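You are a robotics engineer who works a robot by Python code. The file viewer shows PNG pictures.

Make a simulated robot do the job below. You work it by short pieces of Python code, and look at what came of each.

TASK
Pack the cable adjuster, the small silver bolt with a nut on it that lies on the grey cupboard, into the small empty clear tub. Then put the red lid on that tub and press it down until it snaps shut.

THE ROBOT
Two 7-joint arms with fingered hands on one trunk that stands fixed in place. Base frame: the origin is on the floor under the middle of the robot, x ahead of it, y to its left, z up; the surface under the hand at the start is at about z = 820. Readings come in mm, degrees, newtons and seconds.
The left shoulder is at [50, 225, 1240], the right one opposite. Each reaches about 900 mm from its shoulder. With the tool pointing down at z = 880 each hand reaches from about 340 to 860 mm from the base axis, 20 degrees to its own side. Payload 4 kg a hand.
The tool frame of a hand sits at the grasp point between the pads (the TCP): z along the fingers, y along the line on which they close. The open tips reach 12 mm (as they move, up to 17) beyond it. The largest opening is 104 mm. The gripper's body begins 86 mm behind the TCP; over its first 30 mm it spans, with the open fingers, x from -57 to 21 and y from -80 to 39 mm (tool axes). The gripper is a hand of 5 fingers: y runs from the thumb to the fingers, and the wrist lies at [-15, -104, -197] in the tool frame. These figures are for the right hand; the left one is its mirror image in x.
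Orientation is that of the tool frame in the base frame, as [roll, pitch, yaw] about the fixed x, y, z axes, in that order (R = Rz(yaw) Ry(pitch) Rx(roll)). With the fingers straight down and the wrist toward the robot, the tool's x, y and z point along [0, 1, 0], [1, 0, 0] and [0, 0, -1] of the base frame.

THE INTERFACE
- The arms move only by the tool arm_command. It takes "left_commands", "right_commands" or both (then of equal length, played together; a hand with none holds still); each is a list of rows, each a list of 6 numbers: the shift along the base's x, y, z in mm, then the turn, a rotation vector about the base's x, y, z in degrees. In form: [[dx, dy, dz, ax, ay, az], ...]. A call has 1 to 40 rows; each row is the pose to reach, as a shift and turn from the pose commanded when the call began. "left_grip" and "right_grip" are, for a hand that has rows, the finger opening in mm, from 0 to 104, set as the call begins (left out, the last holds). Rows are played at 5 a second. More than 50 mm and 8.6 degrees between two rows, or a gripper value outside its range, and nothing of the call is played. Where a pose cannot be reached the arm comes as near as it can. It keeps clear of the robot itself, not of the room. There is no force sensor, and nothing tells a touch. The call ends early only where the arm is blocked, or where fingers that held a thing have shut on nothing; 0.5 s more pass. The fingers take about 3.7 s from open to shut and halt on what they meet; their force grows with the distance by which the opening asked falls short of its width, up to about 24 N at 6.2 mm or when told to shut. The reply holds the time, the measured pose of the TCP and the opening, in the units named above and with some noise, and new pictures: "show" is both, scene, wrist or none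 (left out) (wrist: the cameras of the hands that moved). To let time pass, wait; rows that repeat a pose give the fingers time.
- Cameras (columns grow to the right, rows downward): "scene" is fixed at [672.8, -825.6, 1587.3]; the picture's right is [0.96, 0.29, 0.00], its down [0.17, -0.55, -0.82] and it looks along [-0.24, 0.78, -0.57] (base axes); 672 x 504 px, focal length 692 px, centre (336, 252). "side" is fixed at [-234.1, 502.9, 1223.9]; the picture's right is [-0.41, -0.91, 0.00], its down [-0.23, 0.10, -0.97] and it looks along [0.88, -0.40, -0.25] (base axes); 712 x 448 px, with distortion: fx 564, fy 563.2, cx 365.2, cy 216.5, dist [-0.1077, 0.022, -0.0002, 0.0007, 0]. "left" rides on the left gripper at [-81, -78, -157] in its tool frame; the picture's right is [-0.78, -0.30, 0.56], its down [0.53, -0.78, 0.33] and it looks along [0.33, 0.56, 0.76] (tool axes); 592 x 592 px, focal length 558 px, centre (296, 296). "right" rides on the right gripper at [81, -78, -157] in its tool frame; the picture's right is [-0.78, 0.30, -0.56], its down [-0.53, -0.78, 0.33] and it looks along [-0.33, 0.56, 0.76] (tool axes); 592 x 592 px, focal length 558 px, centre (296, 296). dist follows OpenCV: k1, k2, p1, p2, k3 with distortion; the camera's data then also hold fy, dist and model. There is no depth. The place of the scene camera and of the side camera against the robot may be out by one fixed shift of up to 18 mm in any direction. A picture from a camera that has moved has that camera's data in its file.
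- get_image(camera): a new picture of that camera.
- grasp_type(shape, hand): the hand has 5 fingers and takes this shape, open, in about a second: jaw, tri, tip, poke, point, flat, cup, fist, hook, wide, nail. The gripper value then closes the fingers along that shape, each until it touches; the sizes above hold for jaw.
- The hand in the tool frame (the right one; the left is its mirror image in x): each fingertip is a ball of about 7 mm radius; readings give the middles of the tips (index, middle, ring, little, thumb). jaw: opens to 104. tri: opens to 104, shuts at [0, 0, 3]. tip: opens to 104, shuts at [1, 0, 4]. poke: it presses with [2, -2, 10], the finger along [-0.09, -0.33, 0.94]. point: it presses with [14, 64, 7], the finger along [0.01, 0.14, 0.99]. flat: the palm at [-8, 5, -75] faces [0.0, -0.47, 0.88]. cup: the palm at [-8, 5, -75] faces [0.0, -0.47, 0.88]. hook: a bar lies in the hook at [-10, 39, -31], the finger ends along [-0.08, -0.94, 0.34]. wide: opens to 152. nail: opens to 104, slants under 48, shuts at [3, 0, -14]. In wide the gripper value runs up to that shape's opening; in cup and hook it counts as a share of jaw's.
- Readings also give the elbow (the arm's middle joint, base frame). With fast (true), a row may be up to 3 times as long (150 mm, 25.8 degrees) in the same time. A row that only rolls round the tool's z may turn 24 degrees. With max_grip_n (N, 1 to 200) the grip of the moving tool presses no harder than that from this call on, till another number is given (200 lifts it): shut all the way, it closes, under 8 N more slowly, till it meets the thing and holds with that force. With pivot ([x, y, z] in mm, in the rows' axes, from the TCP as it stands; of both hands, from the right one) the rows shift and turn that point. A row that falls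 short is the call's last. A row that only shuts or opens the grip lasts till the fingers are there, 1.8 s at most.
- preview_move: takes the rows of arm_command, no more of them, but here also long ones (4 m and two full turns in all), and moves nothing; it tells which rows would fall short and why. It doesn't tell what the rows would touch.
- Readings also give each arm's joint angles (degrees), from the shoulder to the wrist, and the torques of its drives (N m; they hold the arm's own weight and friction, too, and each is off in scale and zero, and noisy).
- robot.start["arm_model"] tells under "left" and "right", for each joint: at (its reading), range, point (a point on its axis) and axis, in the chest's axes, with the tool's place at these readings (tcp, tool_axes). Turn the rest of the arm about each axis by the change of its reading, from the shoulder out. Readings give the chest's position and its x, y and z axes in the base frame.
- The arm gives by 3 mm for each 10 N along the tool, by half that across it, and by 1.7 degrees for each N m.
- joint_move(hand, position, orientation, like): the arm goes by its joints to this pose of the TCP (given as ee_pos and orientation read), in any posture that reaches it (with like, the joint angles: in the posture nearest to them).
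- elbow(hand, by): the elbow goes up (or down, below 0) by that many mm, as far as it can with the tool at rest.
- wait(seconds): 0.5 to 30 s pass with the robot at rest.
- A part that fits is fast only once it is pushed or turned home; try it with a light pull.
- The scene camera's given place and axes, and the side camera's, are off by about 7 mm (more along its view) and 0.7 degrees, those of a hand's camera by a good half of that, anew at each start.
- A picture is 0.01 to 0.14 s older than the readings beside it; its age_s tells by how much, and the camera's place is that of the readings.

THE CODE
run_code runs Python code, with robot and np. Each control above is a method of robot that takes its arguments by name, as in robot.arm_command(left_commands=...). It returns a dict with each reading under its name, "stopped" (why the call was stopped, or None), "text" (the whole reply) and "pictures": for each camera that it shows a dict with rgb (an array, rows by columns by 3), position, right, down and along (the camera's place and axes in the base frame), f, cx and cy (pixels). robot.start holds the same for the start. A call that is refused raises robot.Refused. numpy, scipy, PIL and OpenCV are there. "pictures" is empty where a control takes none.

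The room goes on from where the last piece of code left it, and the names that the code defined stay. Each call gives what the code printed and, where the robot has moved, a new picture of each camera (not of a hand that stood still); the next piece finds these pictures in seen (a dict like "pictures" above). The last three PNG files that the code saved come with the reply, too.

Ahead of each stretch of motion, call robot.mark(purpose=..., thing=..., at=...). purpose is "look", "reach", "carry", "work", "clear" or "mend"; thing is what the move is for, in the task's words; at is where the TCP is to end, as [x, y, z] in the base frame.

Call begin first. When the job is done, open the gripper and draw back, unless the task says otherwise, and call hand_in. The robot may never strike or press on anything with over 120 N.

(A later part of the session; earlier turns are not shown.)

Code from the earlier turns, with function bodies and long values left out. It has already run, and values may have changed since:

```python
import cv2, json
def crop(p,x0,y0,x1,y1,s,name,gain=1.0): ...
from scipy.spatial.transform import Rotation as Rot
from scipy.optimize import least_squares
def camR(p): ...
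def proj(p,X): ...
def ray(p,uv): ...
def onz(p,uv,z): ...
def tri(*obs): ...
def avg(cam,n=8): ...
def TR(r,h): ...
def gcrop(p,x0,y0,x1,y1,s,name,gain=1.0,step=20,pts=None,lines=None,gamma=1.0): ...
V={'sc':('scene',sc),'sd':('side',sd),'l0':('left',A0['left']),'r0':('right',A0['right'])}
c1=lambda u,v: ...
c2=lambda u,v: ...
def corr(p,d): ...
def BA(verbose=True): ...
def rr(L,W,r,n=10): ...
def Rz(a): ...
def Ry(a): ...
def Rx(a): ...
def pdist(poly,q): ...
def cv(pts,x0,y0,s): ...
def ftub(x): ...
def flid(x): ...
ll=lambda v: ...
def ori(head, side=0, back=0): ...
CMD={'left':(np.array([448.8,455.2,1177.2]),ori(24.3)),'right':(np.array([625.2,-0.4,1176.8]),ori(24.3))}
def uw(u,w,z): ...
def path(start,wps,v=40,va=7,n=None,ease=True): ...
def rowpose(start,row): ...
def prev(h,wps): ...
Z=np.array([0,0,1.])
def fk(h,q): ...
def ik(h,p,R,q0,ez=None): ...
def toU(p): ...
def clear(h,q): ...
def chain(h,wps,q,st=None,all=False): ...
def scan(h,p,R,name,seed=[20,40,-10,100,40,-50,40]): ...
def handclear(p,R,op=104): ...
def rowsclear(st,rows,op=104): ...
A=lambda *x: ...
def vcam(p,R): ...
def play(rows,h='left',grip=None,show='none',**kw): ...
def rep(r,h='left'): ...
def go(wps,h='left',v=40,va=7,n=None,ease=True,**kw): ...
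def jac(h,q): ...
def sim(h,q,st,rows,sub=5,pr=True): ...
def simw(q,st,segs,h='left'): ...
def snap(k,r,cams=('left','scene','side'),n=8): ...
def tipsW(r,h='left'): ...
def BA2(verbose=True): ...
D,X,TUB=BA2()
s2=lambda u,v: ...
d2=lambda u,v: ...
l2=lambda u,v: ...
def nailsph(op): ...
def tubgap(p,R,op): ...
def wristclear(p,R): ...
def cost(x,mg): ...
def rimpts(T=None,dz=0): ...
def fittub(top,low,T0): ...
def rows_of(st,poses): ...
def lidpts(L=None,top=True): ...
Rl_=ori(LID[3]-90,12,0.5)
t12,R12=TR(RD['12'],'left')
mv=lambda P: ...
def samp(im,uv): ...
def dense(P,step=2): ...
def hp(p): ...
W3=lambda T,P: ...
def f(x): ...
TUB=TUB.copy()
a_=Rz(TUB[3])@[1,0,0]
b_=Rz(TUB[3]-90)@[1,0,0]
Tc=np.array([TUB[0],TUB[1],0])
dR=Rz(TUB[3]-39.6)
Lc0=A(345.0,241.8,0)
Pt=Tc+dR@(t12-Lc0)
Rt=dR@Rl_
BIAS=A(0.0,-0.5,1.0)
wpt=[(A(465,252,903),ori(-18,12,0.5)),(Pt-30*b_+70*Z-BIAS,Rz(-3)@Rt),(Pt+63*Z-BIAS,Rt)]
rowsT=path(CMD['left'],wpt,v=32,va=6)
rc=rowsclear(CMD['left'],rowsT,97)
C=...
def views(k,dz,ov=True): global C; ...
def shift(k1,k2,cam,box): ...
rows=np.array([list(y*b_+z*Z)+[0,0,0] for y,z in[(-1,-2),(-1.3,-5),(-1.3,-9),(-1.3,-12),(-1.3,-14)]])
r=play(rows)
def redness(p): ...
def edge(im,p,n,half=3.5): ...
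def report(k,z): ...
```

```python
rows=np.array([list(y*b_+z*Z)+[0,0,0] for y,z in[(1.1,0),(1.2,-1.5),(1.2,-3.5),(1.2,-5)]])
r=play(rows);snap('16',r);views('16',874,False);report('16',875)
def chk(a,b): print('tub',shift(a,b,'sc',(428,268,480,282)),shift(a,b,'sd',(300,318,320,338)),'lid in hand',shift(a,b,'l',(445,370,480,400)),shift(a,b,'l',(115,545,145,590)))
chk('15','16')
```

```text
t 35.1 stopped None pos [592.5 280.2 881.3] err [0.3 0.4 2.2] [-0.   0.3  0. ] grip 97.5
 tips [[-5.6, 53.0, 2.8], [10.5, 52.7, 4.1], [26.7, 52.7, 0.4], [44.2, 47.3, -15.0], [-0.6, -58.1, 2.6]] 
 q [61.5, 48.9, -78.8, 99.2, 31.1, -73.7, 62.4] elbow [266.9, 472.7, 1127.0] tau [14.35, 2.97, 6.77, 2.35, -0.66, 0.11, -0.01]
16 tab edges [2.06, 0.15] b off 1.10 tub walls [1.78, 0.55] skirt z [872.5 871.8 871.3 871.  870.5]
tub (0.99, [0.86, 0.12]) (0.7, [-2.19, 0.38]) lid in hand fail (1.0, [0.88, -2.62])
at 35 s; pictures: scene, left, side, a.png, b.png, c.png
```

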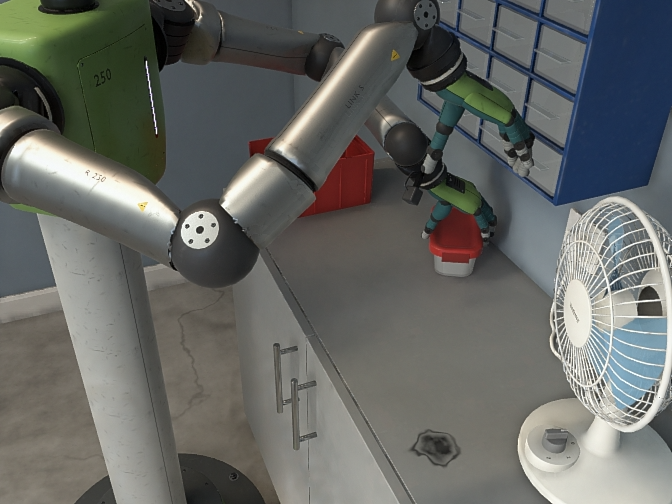

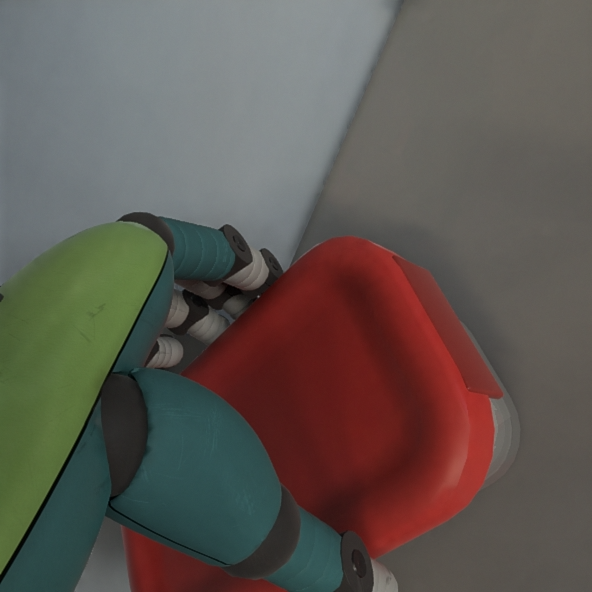

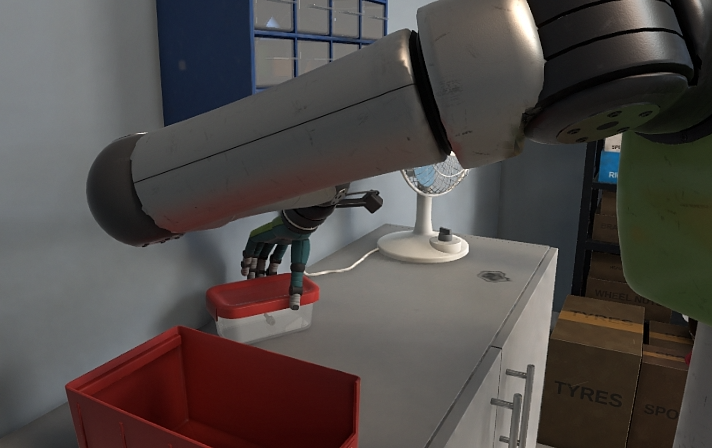

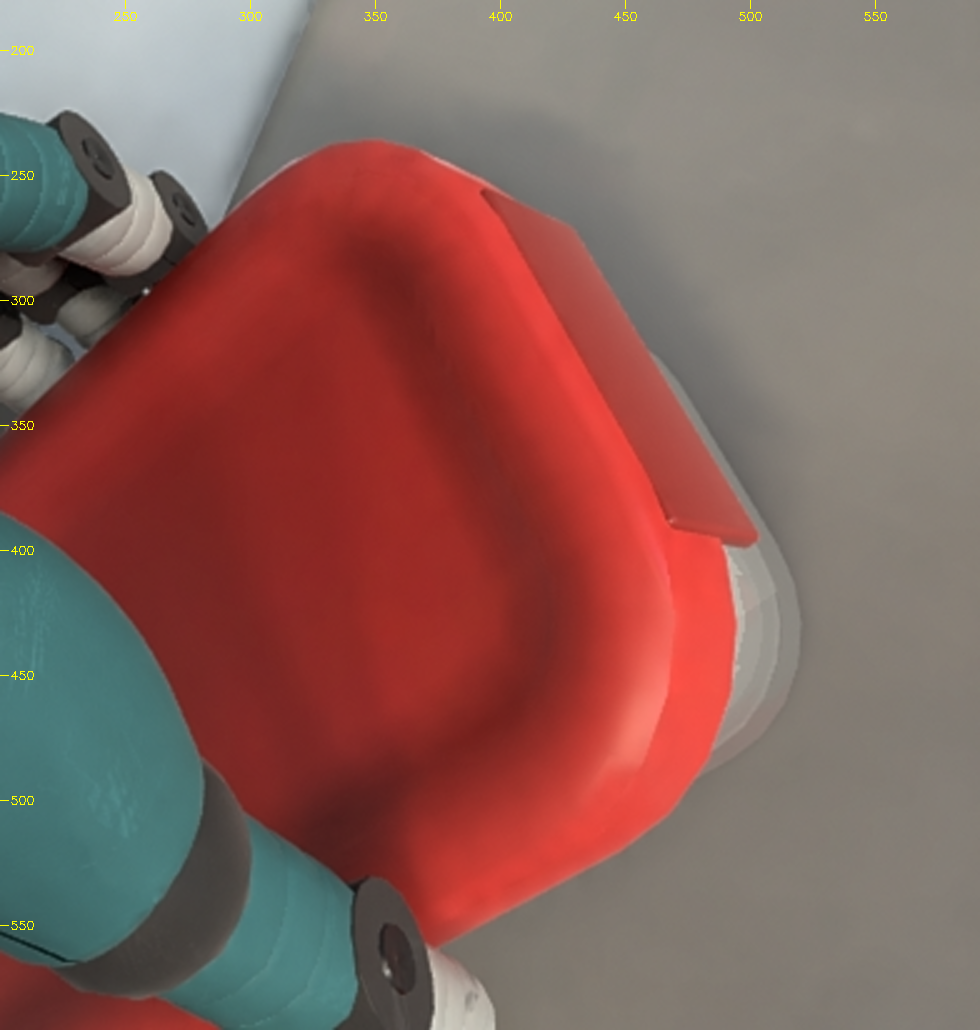

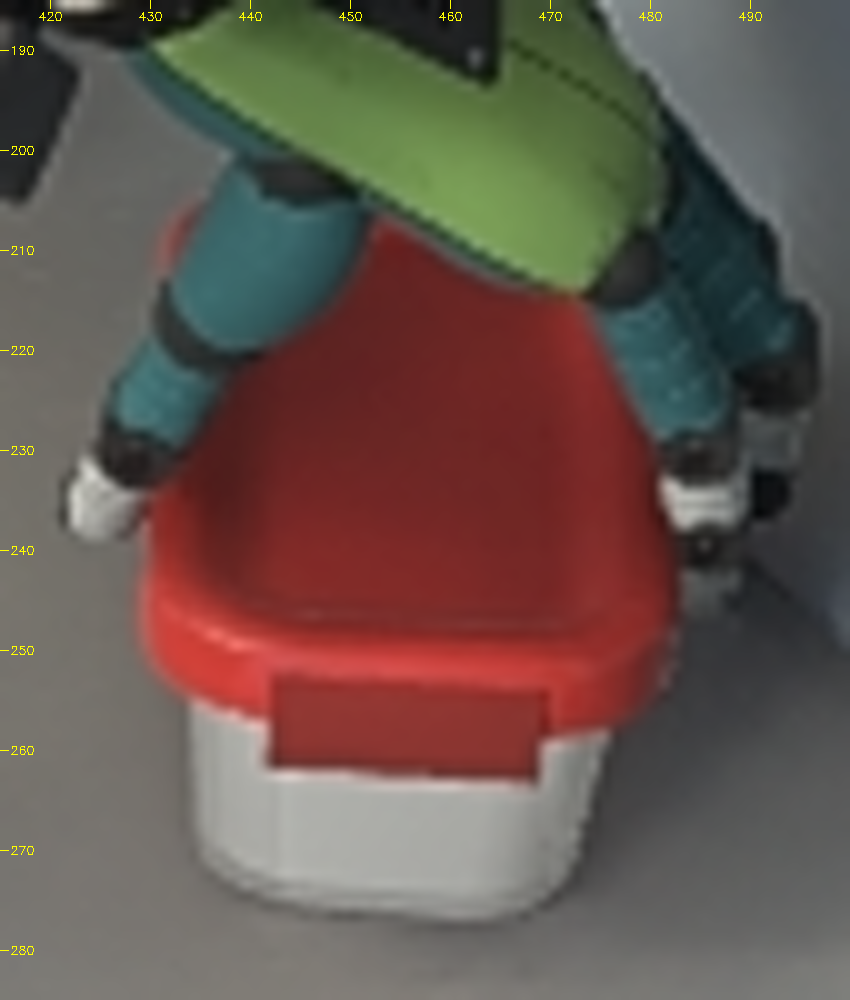

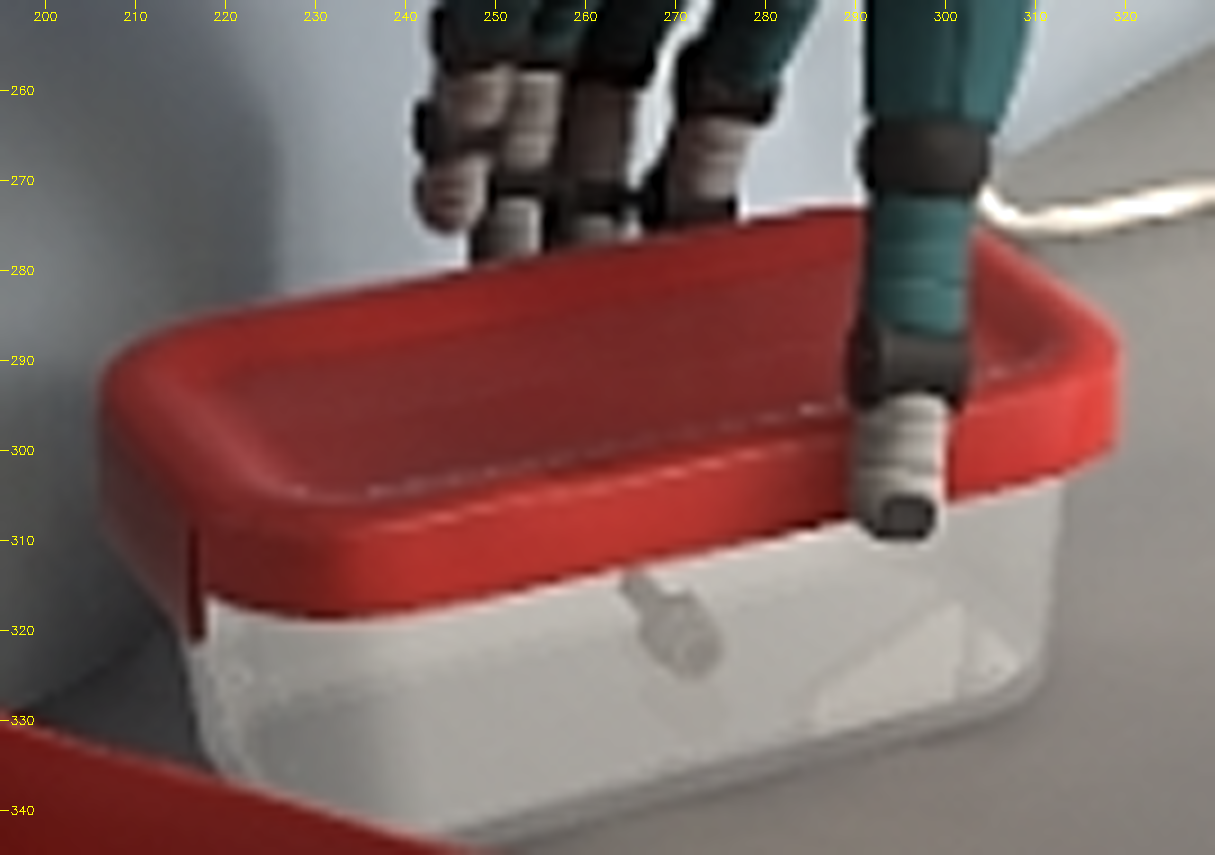

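```python
from scipy.spatial import ConvexHull
LM=np.concatenate([rr(167,96,28,14),rr(167,96,28,14)+[0,0,14],rr(163,92,26,14)+[0,0,16.6]])
def lidW(x): return LM@(Rz(x[3])@Ry(x[4])@Rx(x[5])).T+x[:3]
def hull(uv): h=uv[ConvexHull(uv).vertices];return np.r_[h,h[:1]]
def fitlid(k,x0,excl,cams=('sc','sd'),draw=True):
    x=np.array(x0,float);ob={}
    for it in range(3):
        for c in cams:
            cam=C[c] if c!='l' else C['l'+k];im=V[c+k][1]['rgb'];G=im[...,1];Rd=redness(V[c+k][1])
            H=dense(hull(proj(cam,lidW(x))),1.5 if c!='l' else 8);T=np.gradient(H,axis=0);N=np.c_[T[:,1],-T[:,0]];N/=np.linalg.norm(N,axis=1)[:,None]
            pts=[]
            for p,n in zip(H,N):
                if any(b[0]<p[0]<b[2] and b[1]<p[1]<b[3] for b in excl.get(c,[])):continue
                q=p+n*edge(G,p,n,(3 if it==0 else 1.8)*(1 if c!='l' else 4));o=samp(Rd,np.array([q+2.5*n,q-2.5*n]))
                if o[1]-o[0]>30: pts.append(q)
            ob[c]=(cam,np.array(pts))
        f=lambda x:np.concatenate([pdist(hull(proj(cam,lidW(x))),q)/(0.3 if c!='l' else 2) for c,(cam,q) in ob.items()])
        s=least_squares(f,x,loss='cauchy',diff_step=None,x_scale=1);x=s.x
    print('lid',k,np.round(x,2).tolist(),'rms %.2f'%np.median(np.abs(s.fun)),len(s.fun))
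    if draw:
        gcrop(V['sc'+k][1],415,185,500,285,8,'b.png',1.3,step=10,pts=ob['sc'][1],lines=[(hull(proj(C['sc'],lidW(x))),(0,255,255))])
        gcrop(V['sd'+k][1],195,250,330,345,8,'c.png',1.3,step=10,pts=ob['sd'][1],lines=[(hull(proj(C['sd'],lidW(x))),(0,255,255))])
    return x
EX={'sc':[(439,240,472,275),(415,180,500,231),(470,180,500,243)],'sd':[(287,250,305,315),(195,283,220,330),(316,270,330,305),(240,250,280,282)]}
fitlid('14',[588,305,891,98.2,0,0],EX,draw=False);fitlid('15',[587,305,879,98.2,0,0],EX,draw=False);x16=fitlid('16',[587,305,872,99,0,0],EX)
bandB=np.concatenate([dense(rr(TUB[4]+2*o,TUB[5]+2*o,23))+[0,0,dz] for dz,oo in((-56,0),(-52,0.5),(-46,1),(-40,1.5)) for o in np.array([-12,-10,-8,-6,-4])+oo])
def fittub2(k,k0='13'):
    prs=[]
    for c,ymin in(('sc',lambda uv:uv[:,1]>266),('sd',lambda uv:(uv[:,1]>328-(uv[:,0]-230)*0.2)&(uv[:,1]<334+(uv[:,0]-220)*0.27))):
        uv=proj(C[c],W3(TUB,bandB));m=ymin(uv);prs.append((C[c],bandB[m],samp(hp(V[c+k0][1]),uv[m]),hp(V[c+k][1])))
    def f(x):
        T=TUB.copy();T[[0,1,3]]+=x;return np.concatenate([samp(b,proj(c,W3(T,P)))-rf for c,P,rf,b in prs])
    s=least_squares(f,[0.1,0.1,0.1],loss='soft_l1',f_scale=2);T=TUB.copy();T[[0,1,3]]+=s.x;print('tub',k,np.round(T[[0,1,3]],2).tolist());return T
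fittub2('15','14');T16=fittub2('16','14')
```

```text
lid 14 [587.9, 306.37, 890.47, 99.09, 0.32, 0.36] rms 0.43 116
lid 15 [586.18, 306.87, 879.4, 98.54, 0.06, 0.2] rms 0.49 112
lid 16 [587.1, 307.69, 872.99, 99.99, -1.7, -1.78] rms 0.44 114
tub 15 [587.59, 305.88, 98.2]
tub 16 [588.97, 306.5, 97.82]
at 35 s; pictures: b.png, c.png
```

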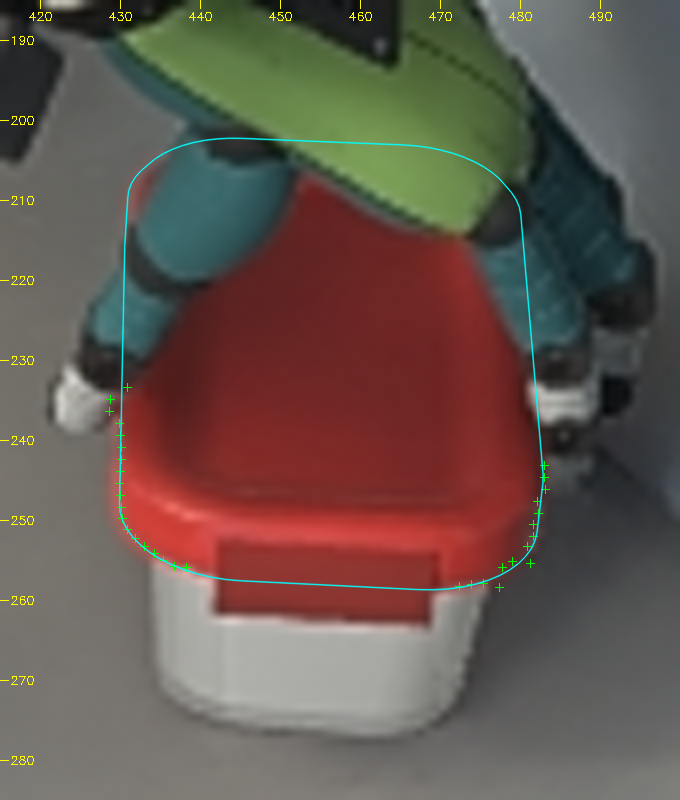

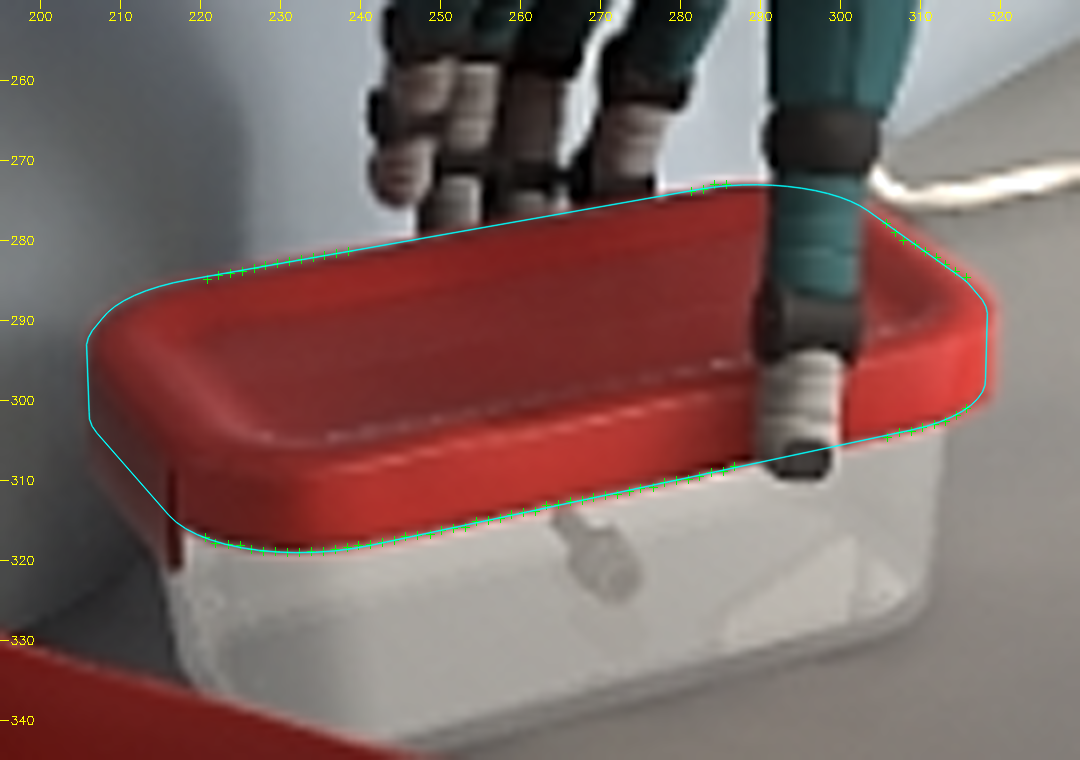

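```python
def about(c,steps):
    st=CMD['left'];out=[]
    for d,rv in steps:
        Rr=Rot.from_rotvec(rv,degrees=True).as_matrix();out.append(list(c+d+Rr@(st[0]-c)-st[0])+list(rv))
    return np.array(out)
c=x16[:3]+[0,0,6]
rows=about(c,[(2*Z,0*Z),(3.2*Z+0.3*b_,-0.3*Z),(3.2*Z+1.4*b_,-1.2*Z),(3.2*Z+2.6*b_,-2.1*Z)])
robot.mark(purpose='mend',thing='red lid',at=np.round(CMD['left'][0]+rows[-1,:3]).tolist())
r=play(rows);snap('17',r);views('17',874,False);report('17',875)
x17=fitlid('17',x16+[2,0,2,-2,0,0],EX,draw=False);T17=fittub2('17','14')
```

```text
t 36.3 stopped None pos [593.9 279.4 883.2] err [ 0.1 -0.6  0.9] [ 0.1 -0.1  0.3] grip 97.0
 tips [[-5.6, 53.0, 2.8], [10.5, 52.7, 4.1], [27.5, 52.2, 0.7], [44.2, 47.3, -15.0], [-0.6, -58.1, 2.6]] 
 q [61.6, 49.3, -78.8, 99.4, 31.3, -72.5, 60.8] elbow [266.7, 478.5, 1129.7] tau [14.38, 3.37, 7.21, 2.53, -0.83, 0.11, -0.02]
17 tab edges [2.2, 0.93] b off 1.57 tub walls [3.49, 1.51] skirt z [874.  873.7 872.7 872.4 872. ]
lid 17 [588.7, 306.81, 874.34, 98.54, -1.03, -2.38] rms 0.43 115
tub 17 [589.41, 306.39, 97.98]
at 36 s; pictures: scene, side, a.png, b.png, c.png
```

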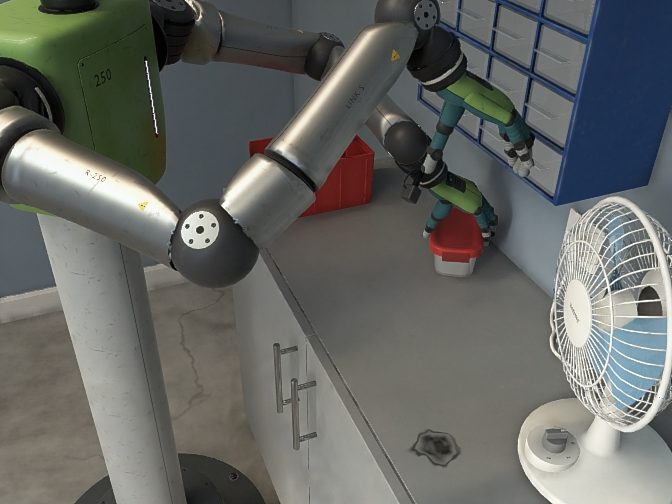

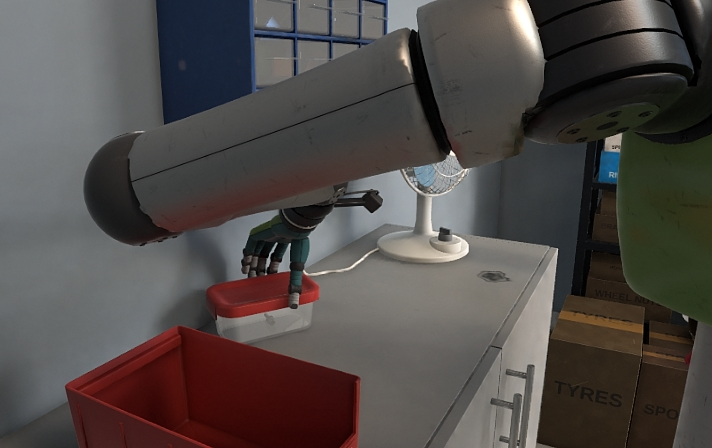

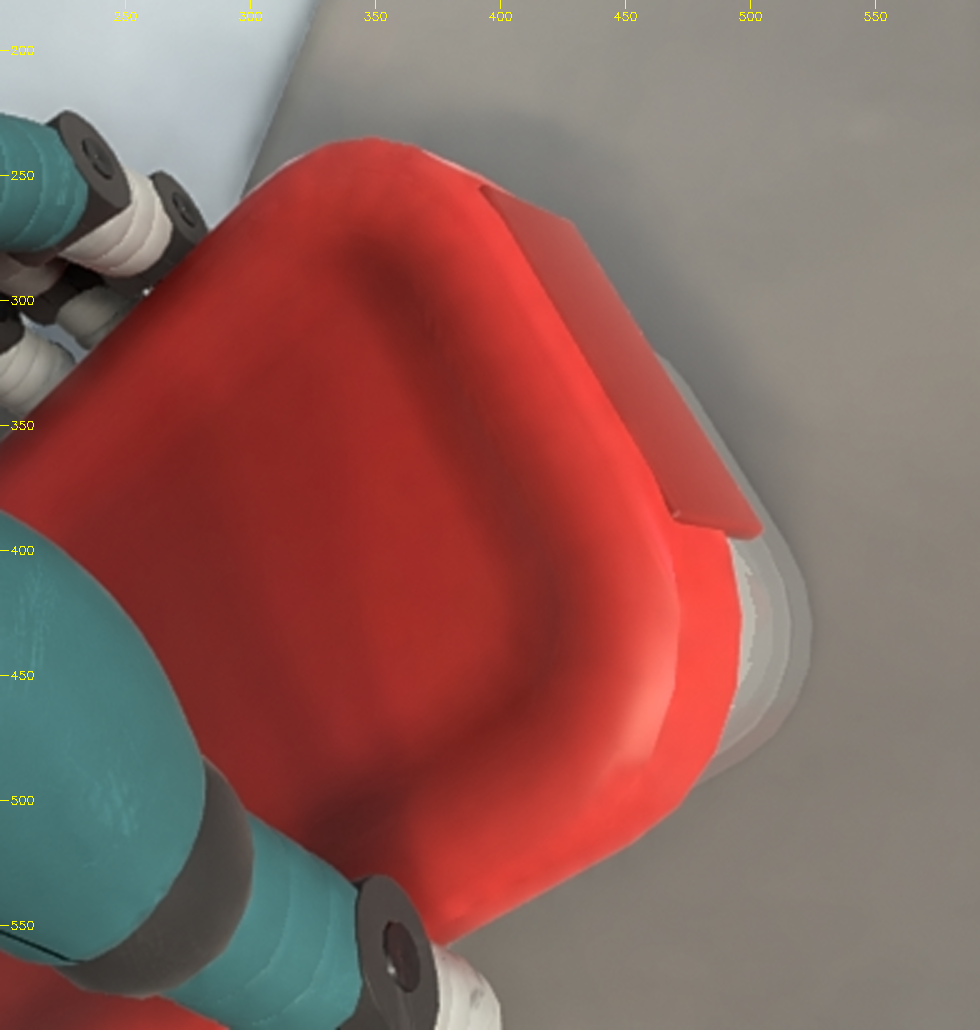

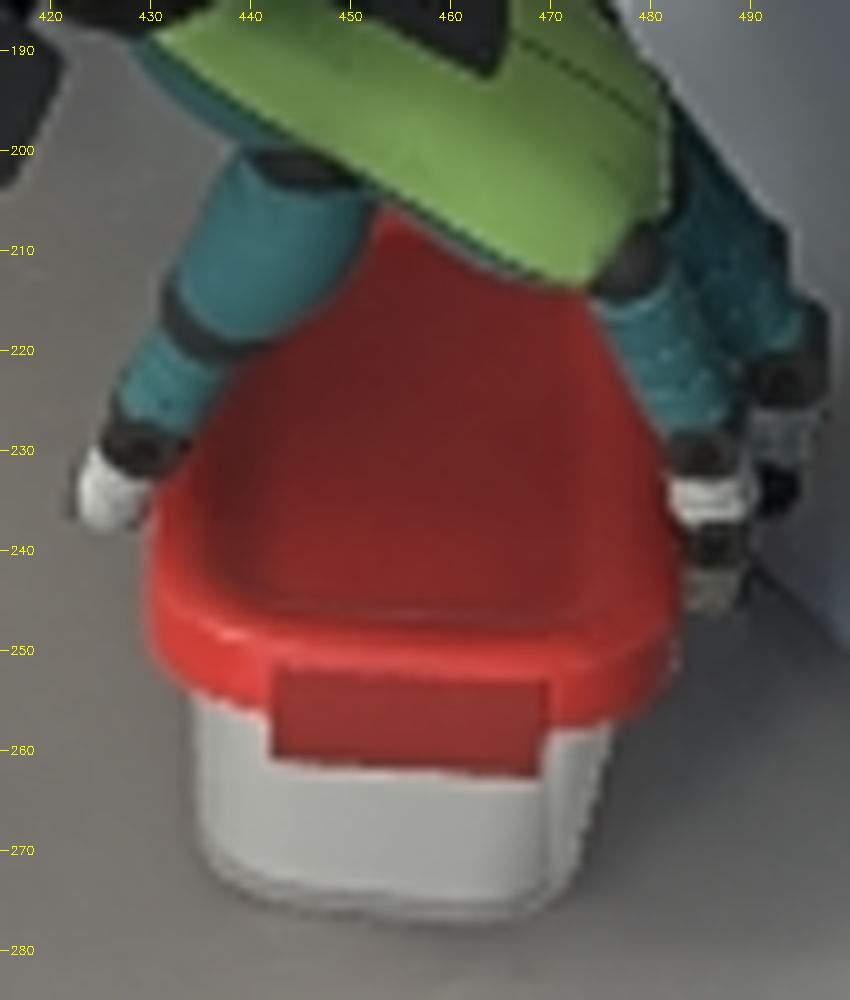

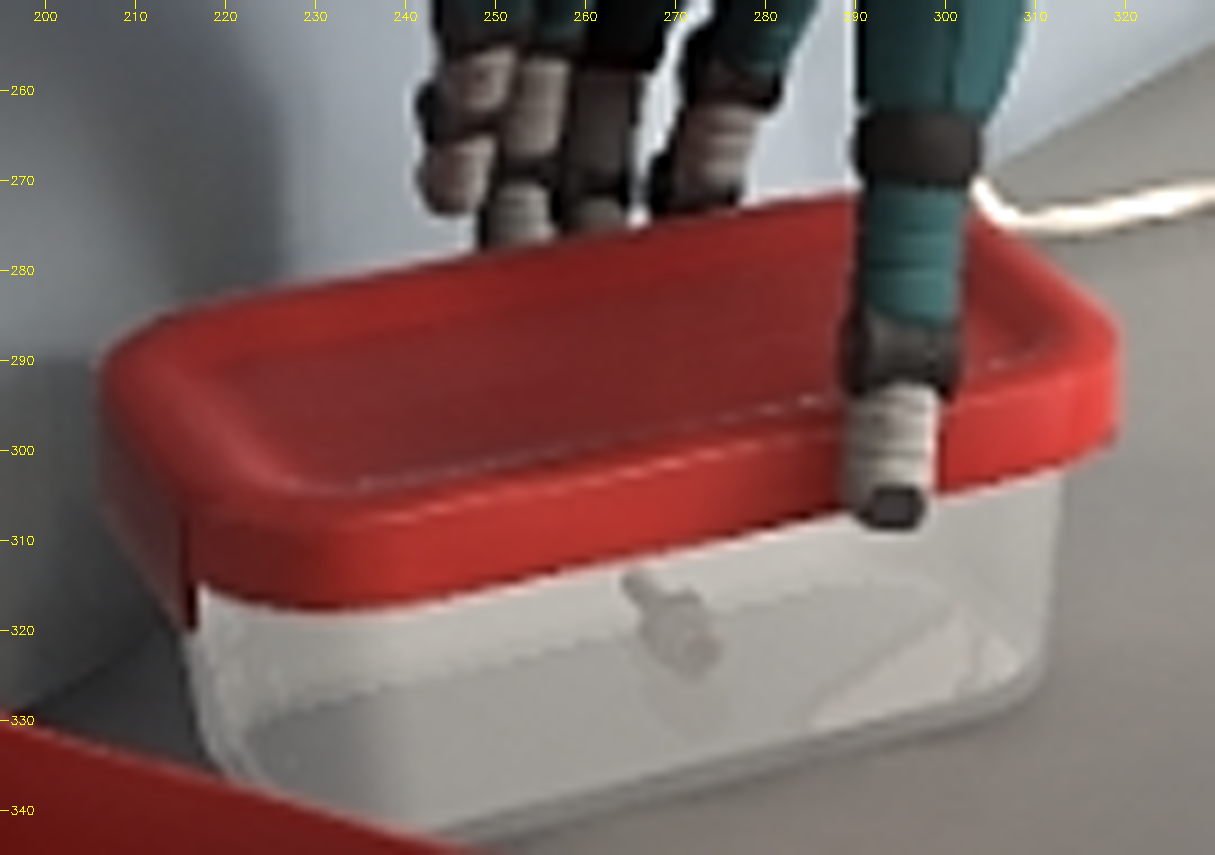

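```python
c=x17[:3]+[0,0,3];lv=2.1*a_-1.2*b_
rows=about(c,[(0.3*b_-0.3*Z,0.5*lv-0.2*Z),(0.3*b_-1.5*Z,lv-0.2*Z),(0.3*b_-3.2*Z,lv-0.2*Z),(0.3*b_-5*Z,lv-0.2*Z)])
robot.mark(purpose='carry',thing='red lid',at=np.round(CMD['left'][0]+rows[-1,:3]).tolist())
r=play(rows);snap('18',r);views('18',874,False);report('18',871)
x18=fitlid('18',x17*[1,1,1,1,0,0]+[0,0,-3.5,0,0,0],EX,draw=False);T18=fittub2('18','14')
```

```text
t 37.4 stopped None pos [594.1 280.8 881. ] err [-0.1  0.6  3.2] [0.3 0.  0.2] grip 92.7
 tips [[-5.6, 53.0, 2.8], [10.5, 52.7, 4.1], [28.7, 52.6, -0.4], [44.2, 47.3, -15.0], [0.6, -59.7, 2.0]] 
 q [61.8, 49.3, -78.2, 97.9, 34.5, -71.3, 58.7] elbow [265.1, 478.1, 1131.4] tau [13.53, 4.09, 6.83, 1.39, -0.89, 0.2, -0.01]
18 tab edges [2.64, 0.45] b off 1.55 tub walls [3.25, 1.13] skirt z [873.8 873.2 872.5 871.4 871.7]
lid 18 [589.45, 308.09, 872.08, 98.55, -1.06, -0.38] rms 0.44 115
tub 18 [590.7, 306.94, 97.35]
at 37 s; pictures: scene, left, side, a.png, b.png, c.png
```

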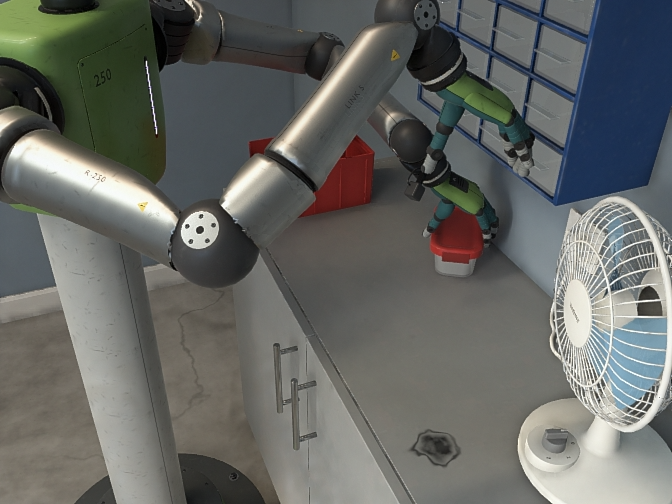

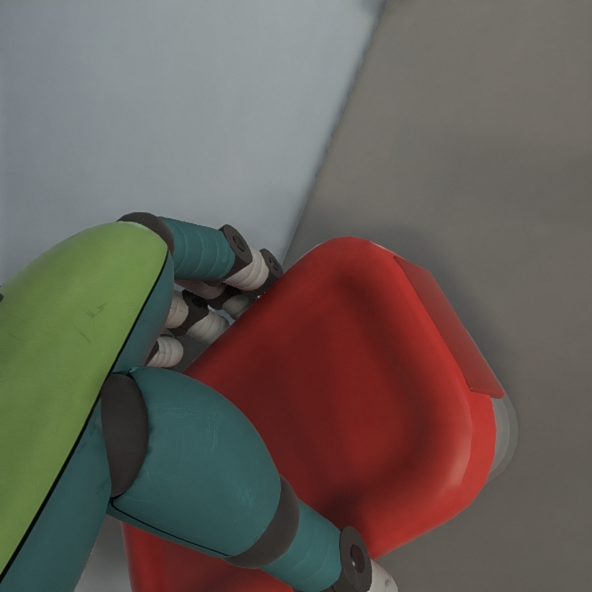

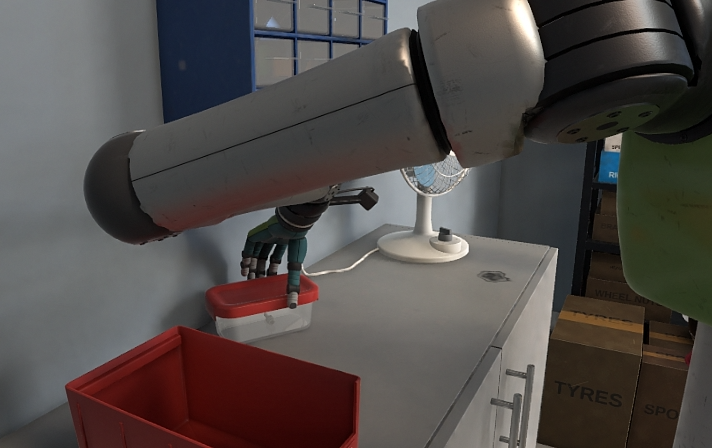

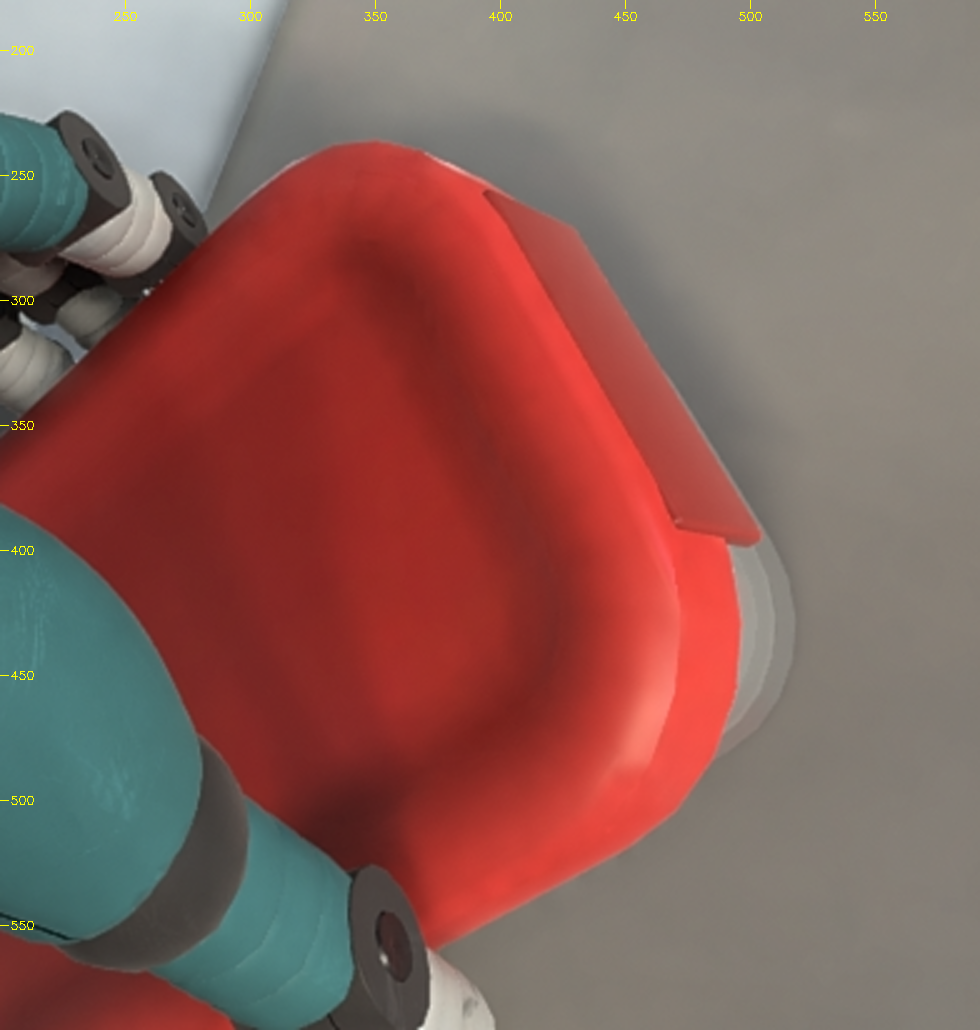

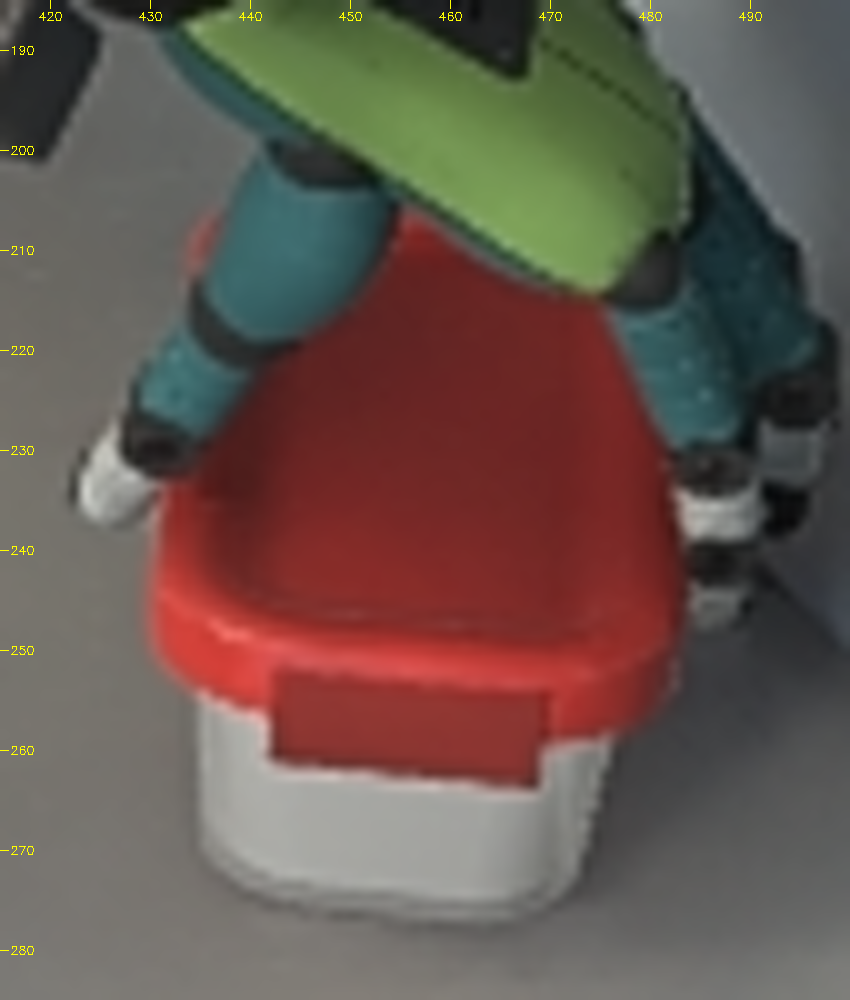

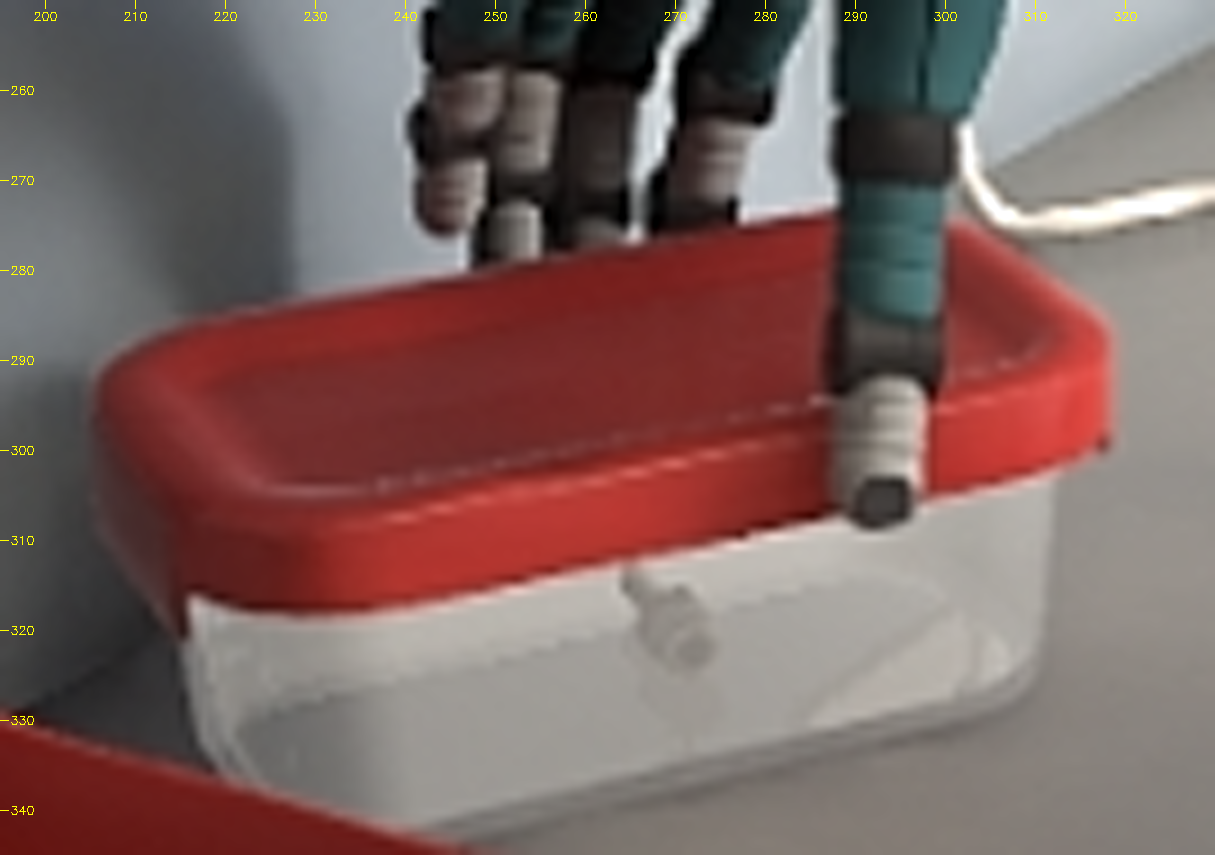

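```python
Tn=A(590.4,307.2,0);an=Rz(97.7)@[1,0,0];bn=Rz(7.7)@[1,0,0]
st=CMD['left'];P0=st[0];Rp=ori(12,-3,17)
up=[(P0+10*Z,ori(6,12,1)),(P0+24*Z,ori(6,12,6)),(P0+38*Z+4*an,ori(7,9,11)),(P0+46*Z+15*an,ori(10,3,15)),(Tn+927*Z,Rp)]
rowsU=rows_of(st,up);q=np.array(r['left_joint angles'])
print(clear('left',q));q=sim('left',q,st,rowsU);print(rowsclear(st,rowsU,114))
for p,R in up:
    F=np.array([[-6,64,1],[11,64,1],[28,64,-3],[0,-64,0]])@R.T+p;print(np.round((F-Tn)@bn),np.round(F[:,2]-8))
print(np.diff(np.r_[np.zeros((1,6)),rowsU][:,3:],axis=0).__pow__(2).sum(1)**.5)
simw(q,up[-1],[('press',[(Tn+875*Z,Rp)])]);
```

```text
{'cab': (24, 'wrist'), 'hand': (34, 'fore'), 'bin': (124, 'fore'), 'wall': (134, 'flange'), 'top': (174, 'flange')}
[594.2 280.2 887.8] [ 62.  50. -79. 100.  31. -72.  60.] [ 264.  480. 1129.] {'cab': (30, 'fore'), 'hand': (37, 'fore')}
[594.2 280.2 901.8] [ 61.  52. -78. 104.  26. -71.  63.] [ 255.  488. 1131.] {'cab': (39, 'fore'), 'hand': (43, 'fore')}
[593.6 284.2 915.8] [ 60.  55. -77. 108.  22. -68.  67.] [ 239.  501. 1134.] {'cab': (40, 'flange'), 'hand': (46, 'fore')}
[592.2 295.1 923.8] [ 57.  59. -75. 110.  19. -64.  75.] [ 219.  515. 1136.] {'cab': (38, 'flange'), 'hand': (47, 'wrist')}
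[590.4 307.2 927. ] [ 55.  62. -74. 111.  17. -59.  81.] [ 200.  526. 1140.] {'cab': (38, 'flange'), 'hand': (49, 'wrist')}
{'cab': (30, 'wrist'), 'hand': (41, 'wrist'), 'bin': (164, 'palm2'), 'wall': (16, 'fing'), 'top': (57, 'thumb')}
[ 64.  64.  65. -64.] [879. 882. 890. 879.]
[ 64.  64.  64. -63.] [898. 902. 909. 887.]
[ 63.  63.  63. -63.] [918. 921. 927. 896.]
[ 62.  62.  60. -62.] [931. 932. 937. 899.]
[ 62.  60.  58. -61.] [937. 936. 939. 900.]
[2.9 5.  5.8 7.7 6.6]
    press [ 50.  60. -75. 106.  10. -55.  85.] [ 201.  518. 1119.] {'cab': (55, 'wrist')}
at 37 s; pictures: none, as the robot has not moved
```

```python
robot.mark(purpose='clear',thing='red lid',at=np.round(P0).tolist())
r=play([[0,0,0,0,0,0]],grip=114)
robot.mark(purpose='reach',thing='red lid',at=np.round(up[-1][0]).tolist())
r=play(rowsU)
r=robot.grasp_type(shape='poke',hand='left');rep(r)
snap('19',r);views('19',874,False);report('19',872)
EX2={'sc':[(439,240,472,275),(415,180,500,222)],'sd':[(195,283,220,330),(316,270,330,305),(245,250,285,282)]}
x19=fitlid('19',x18,EX2,draw=False);T19=fittub2('19','14');print(tipsW(r))
```

```text
t 39.3 stopped None pos [595.4 280.3 878.5] err [1.2 0.1 0.7] [0.3 0.  0.2] grip 116.5
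 tips [[-7.2, 65.4, -2.6], [11.1, 64.4, 0.4], [28.0, 65.5, -2.6], [42.7, 61.6, -21.9], [0.5, -64.3, -0.9]] 
 q [61.6, 49.2, -78.3, 97.7, 34.3, -71.2, 58.8] elbow [264.6, 479.7, 1128.9] tau [14.98, 3.73, 7.8, 2.37, -0.87, 0.24, -0.01]
t 40.8 stopped None pos [591.8 306.2 927.1] err [ 1.4 -1.   0.1] [-0.1  0.1 -0.3] grip 113.8
 tips [[-6.8, 63.9, -0.2], [11.1, 64.4, 0.4], [28.0, 65.5, -2.6], [42.7, 61.6, -21.9], [-0.4, -65.1, -0.5]] 
 q [55.2, 62.4, -74.3, 110.8, 16.9, -58.5, 80.8] elbow [200.8, 524.6, 1141.2] tau [12.4, 5.67, 7.71, 2.23, -0.94, 0.03, -0.07]
t 42.4 stopped None pos [591.9 306.6 927. ] err [ 1.5 -0.6  0. ] [ 0.1  0.2 -0.3] grip 0.0
 tips [[-2.5, 3.2, 3.4], [8.7, -4.0, -42.1], [24.7, -6.5, -49.1], [38.4, -8.8, -55.3], [-10.3, 0.4, -38.2]] 
 q [55.2, 62.3, -74.3, 110.8, 16.9, -58.6, 80.8] elbow [200.2, 526.8, 1141.9] tau [12.1, 5.95, 8.27, 2.65, -0.88, 0.16, -0.03]
19 tab edges [-0.92, -1.72] b off -1.32 tub walls [2.35, -1.06] skirt z [872.8 872.7 872.  871.2 871.5]
lid 19 [589.39, 308.02, 870.86, 96.31, -0.12, 0.1] rms 0.42 160
tub 19 [588.79, 307.05, 96.99]
[[596.4 304.9 924.8]
 [574.1 313.8 965.7]
 [566.4 328.9 970.8]
 [559.7 341.7 975.4]
 [583.2 296.2 964.2]]
at 42 s; pictures: scene, left, side, a.png, b.png, c.png
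```

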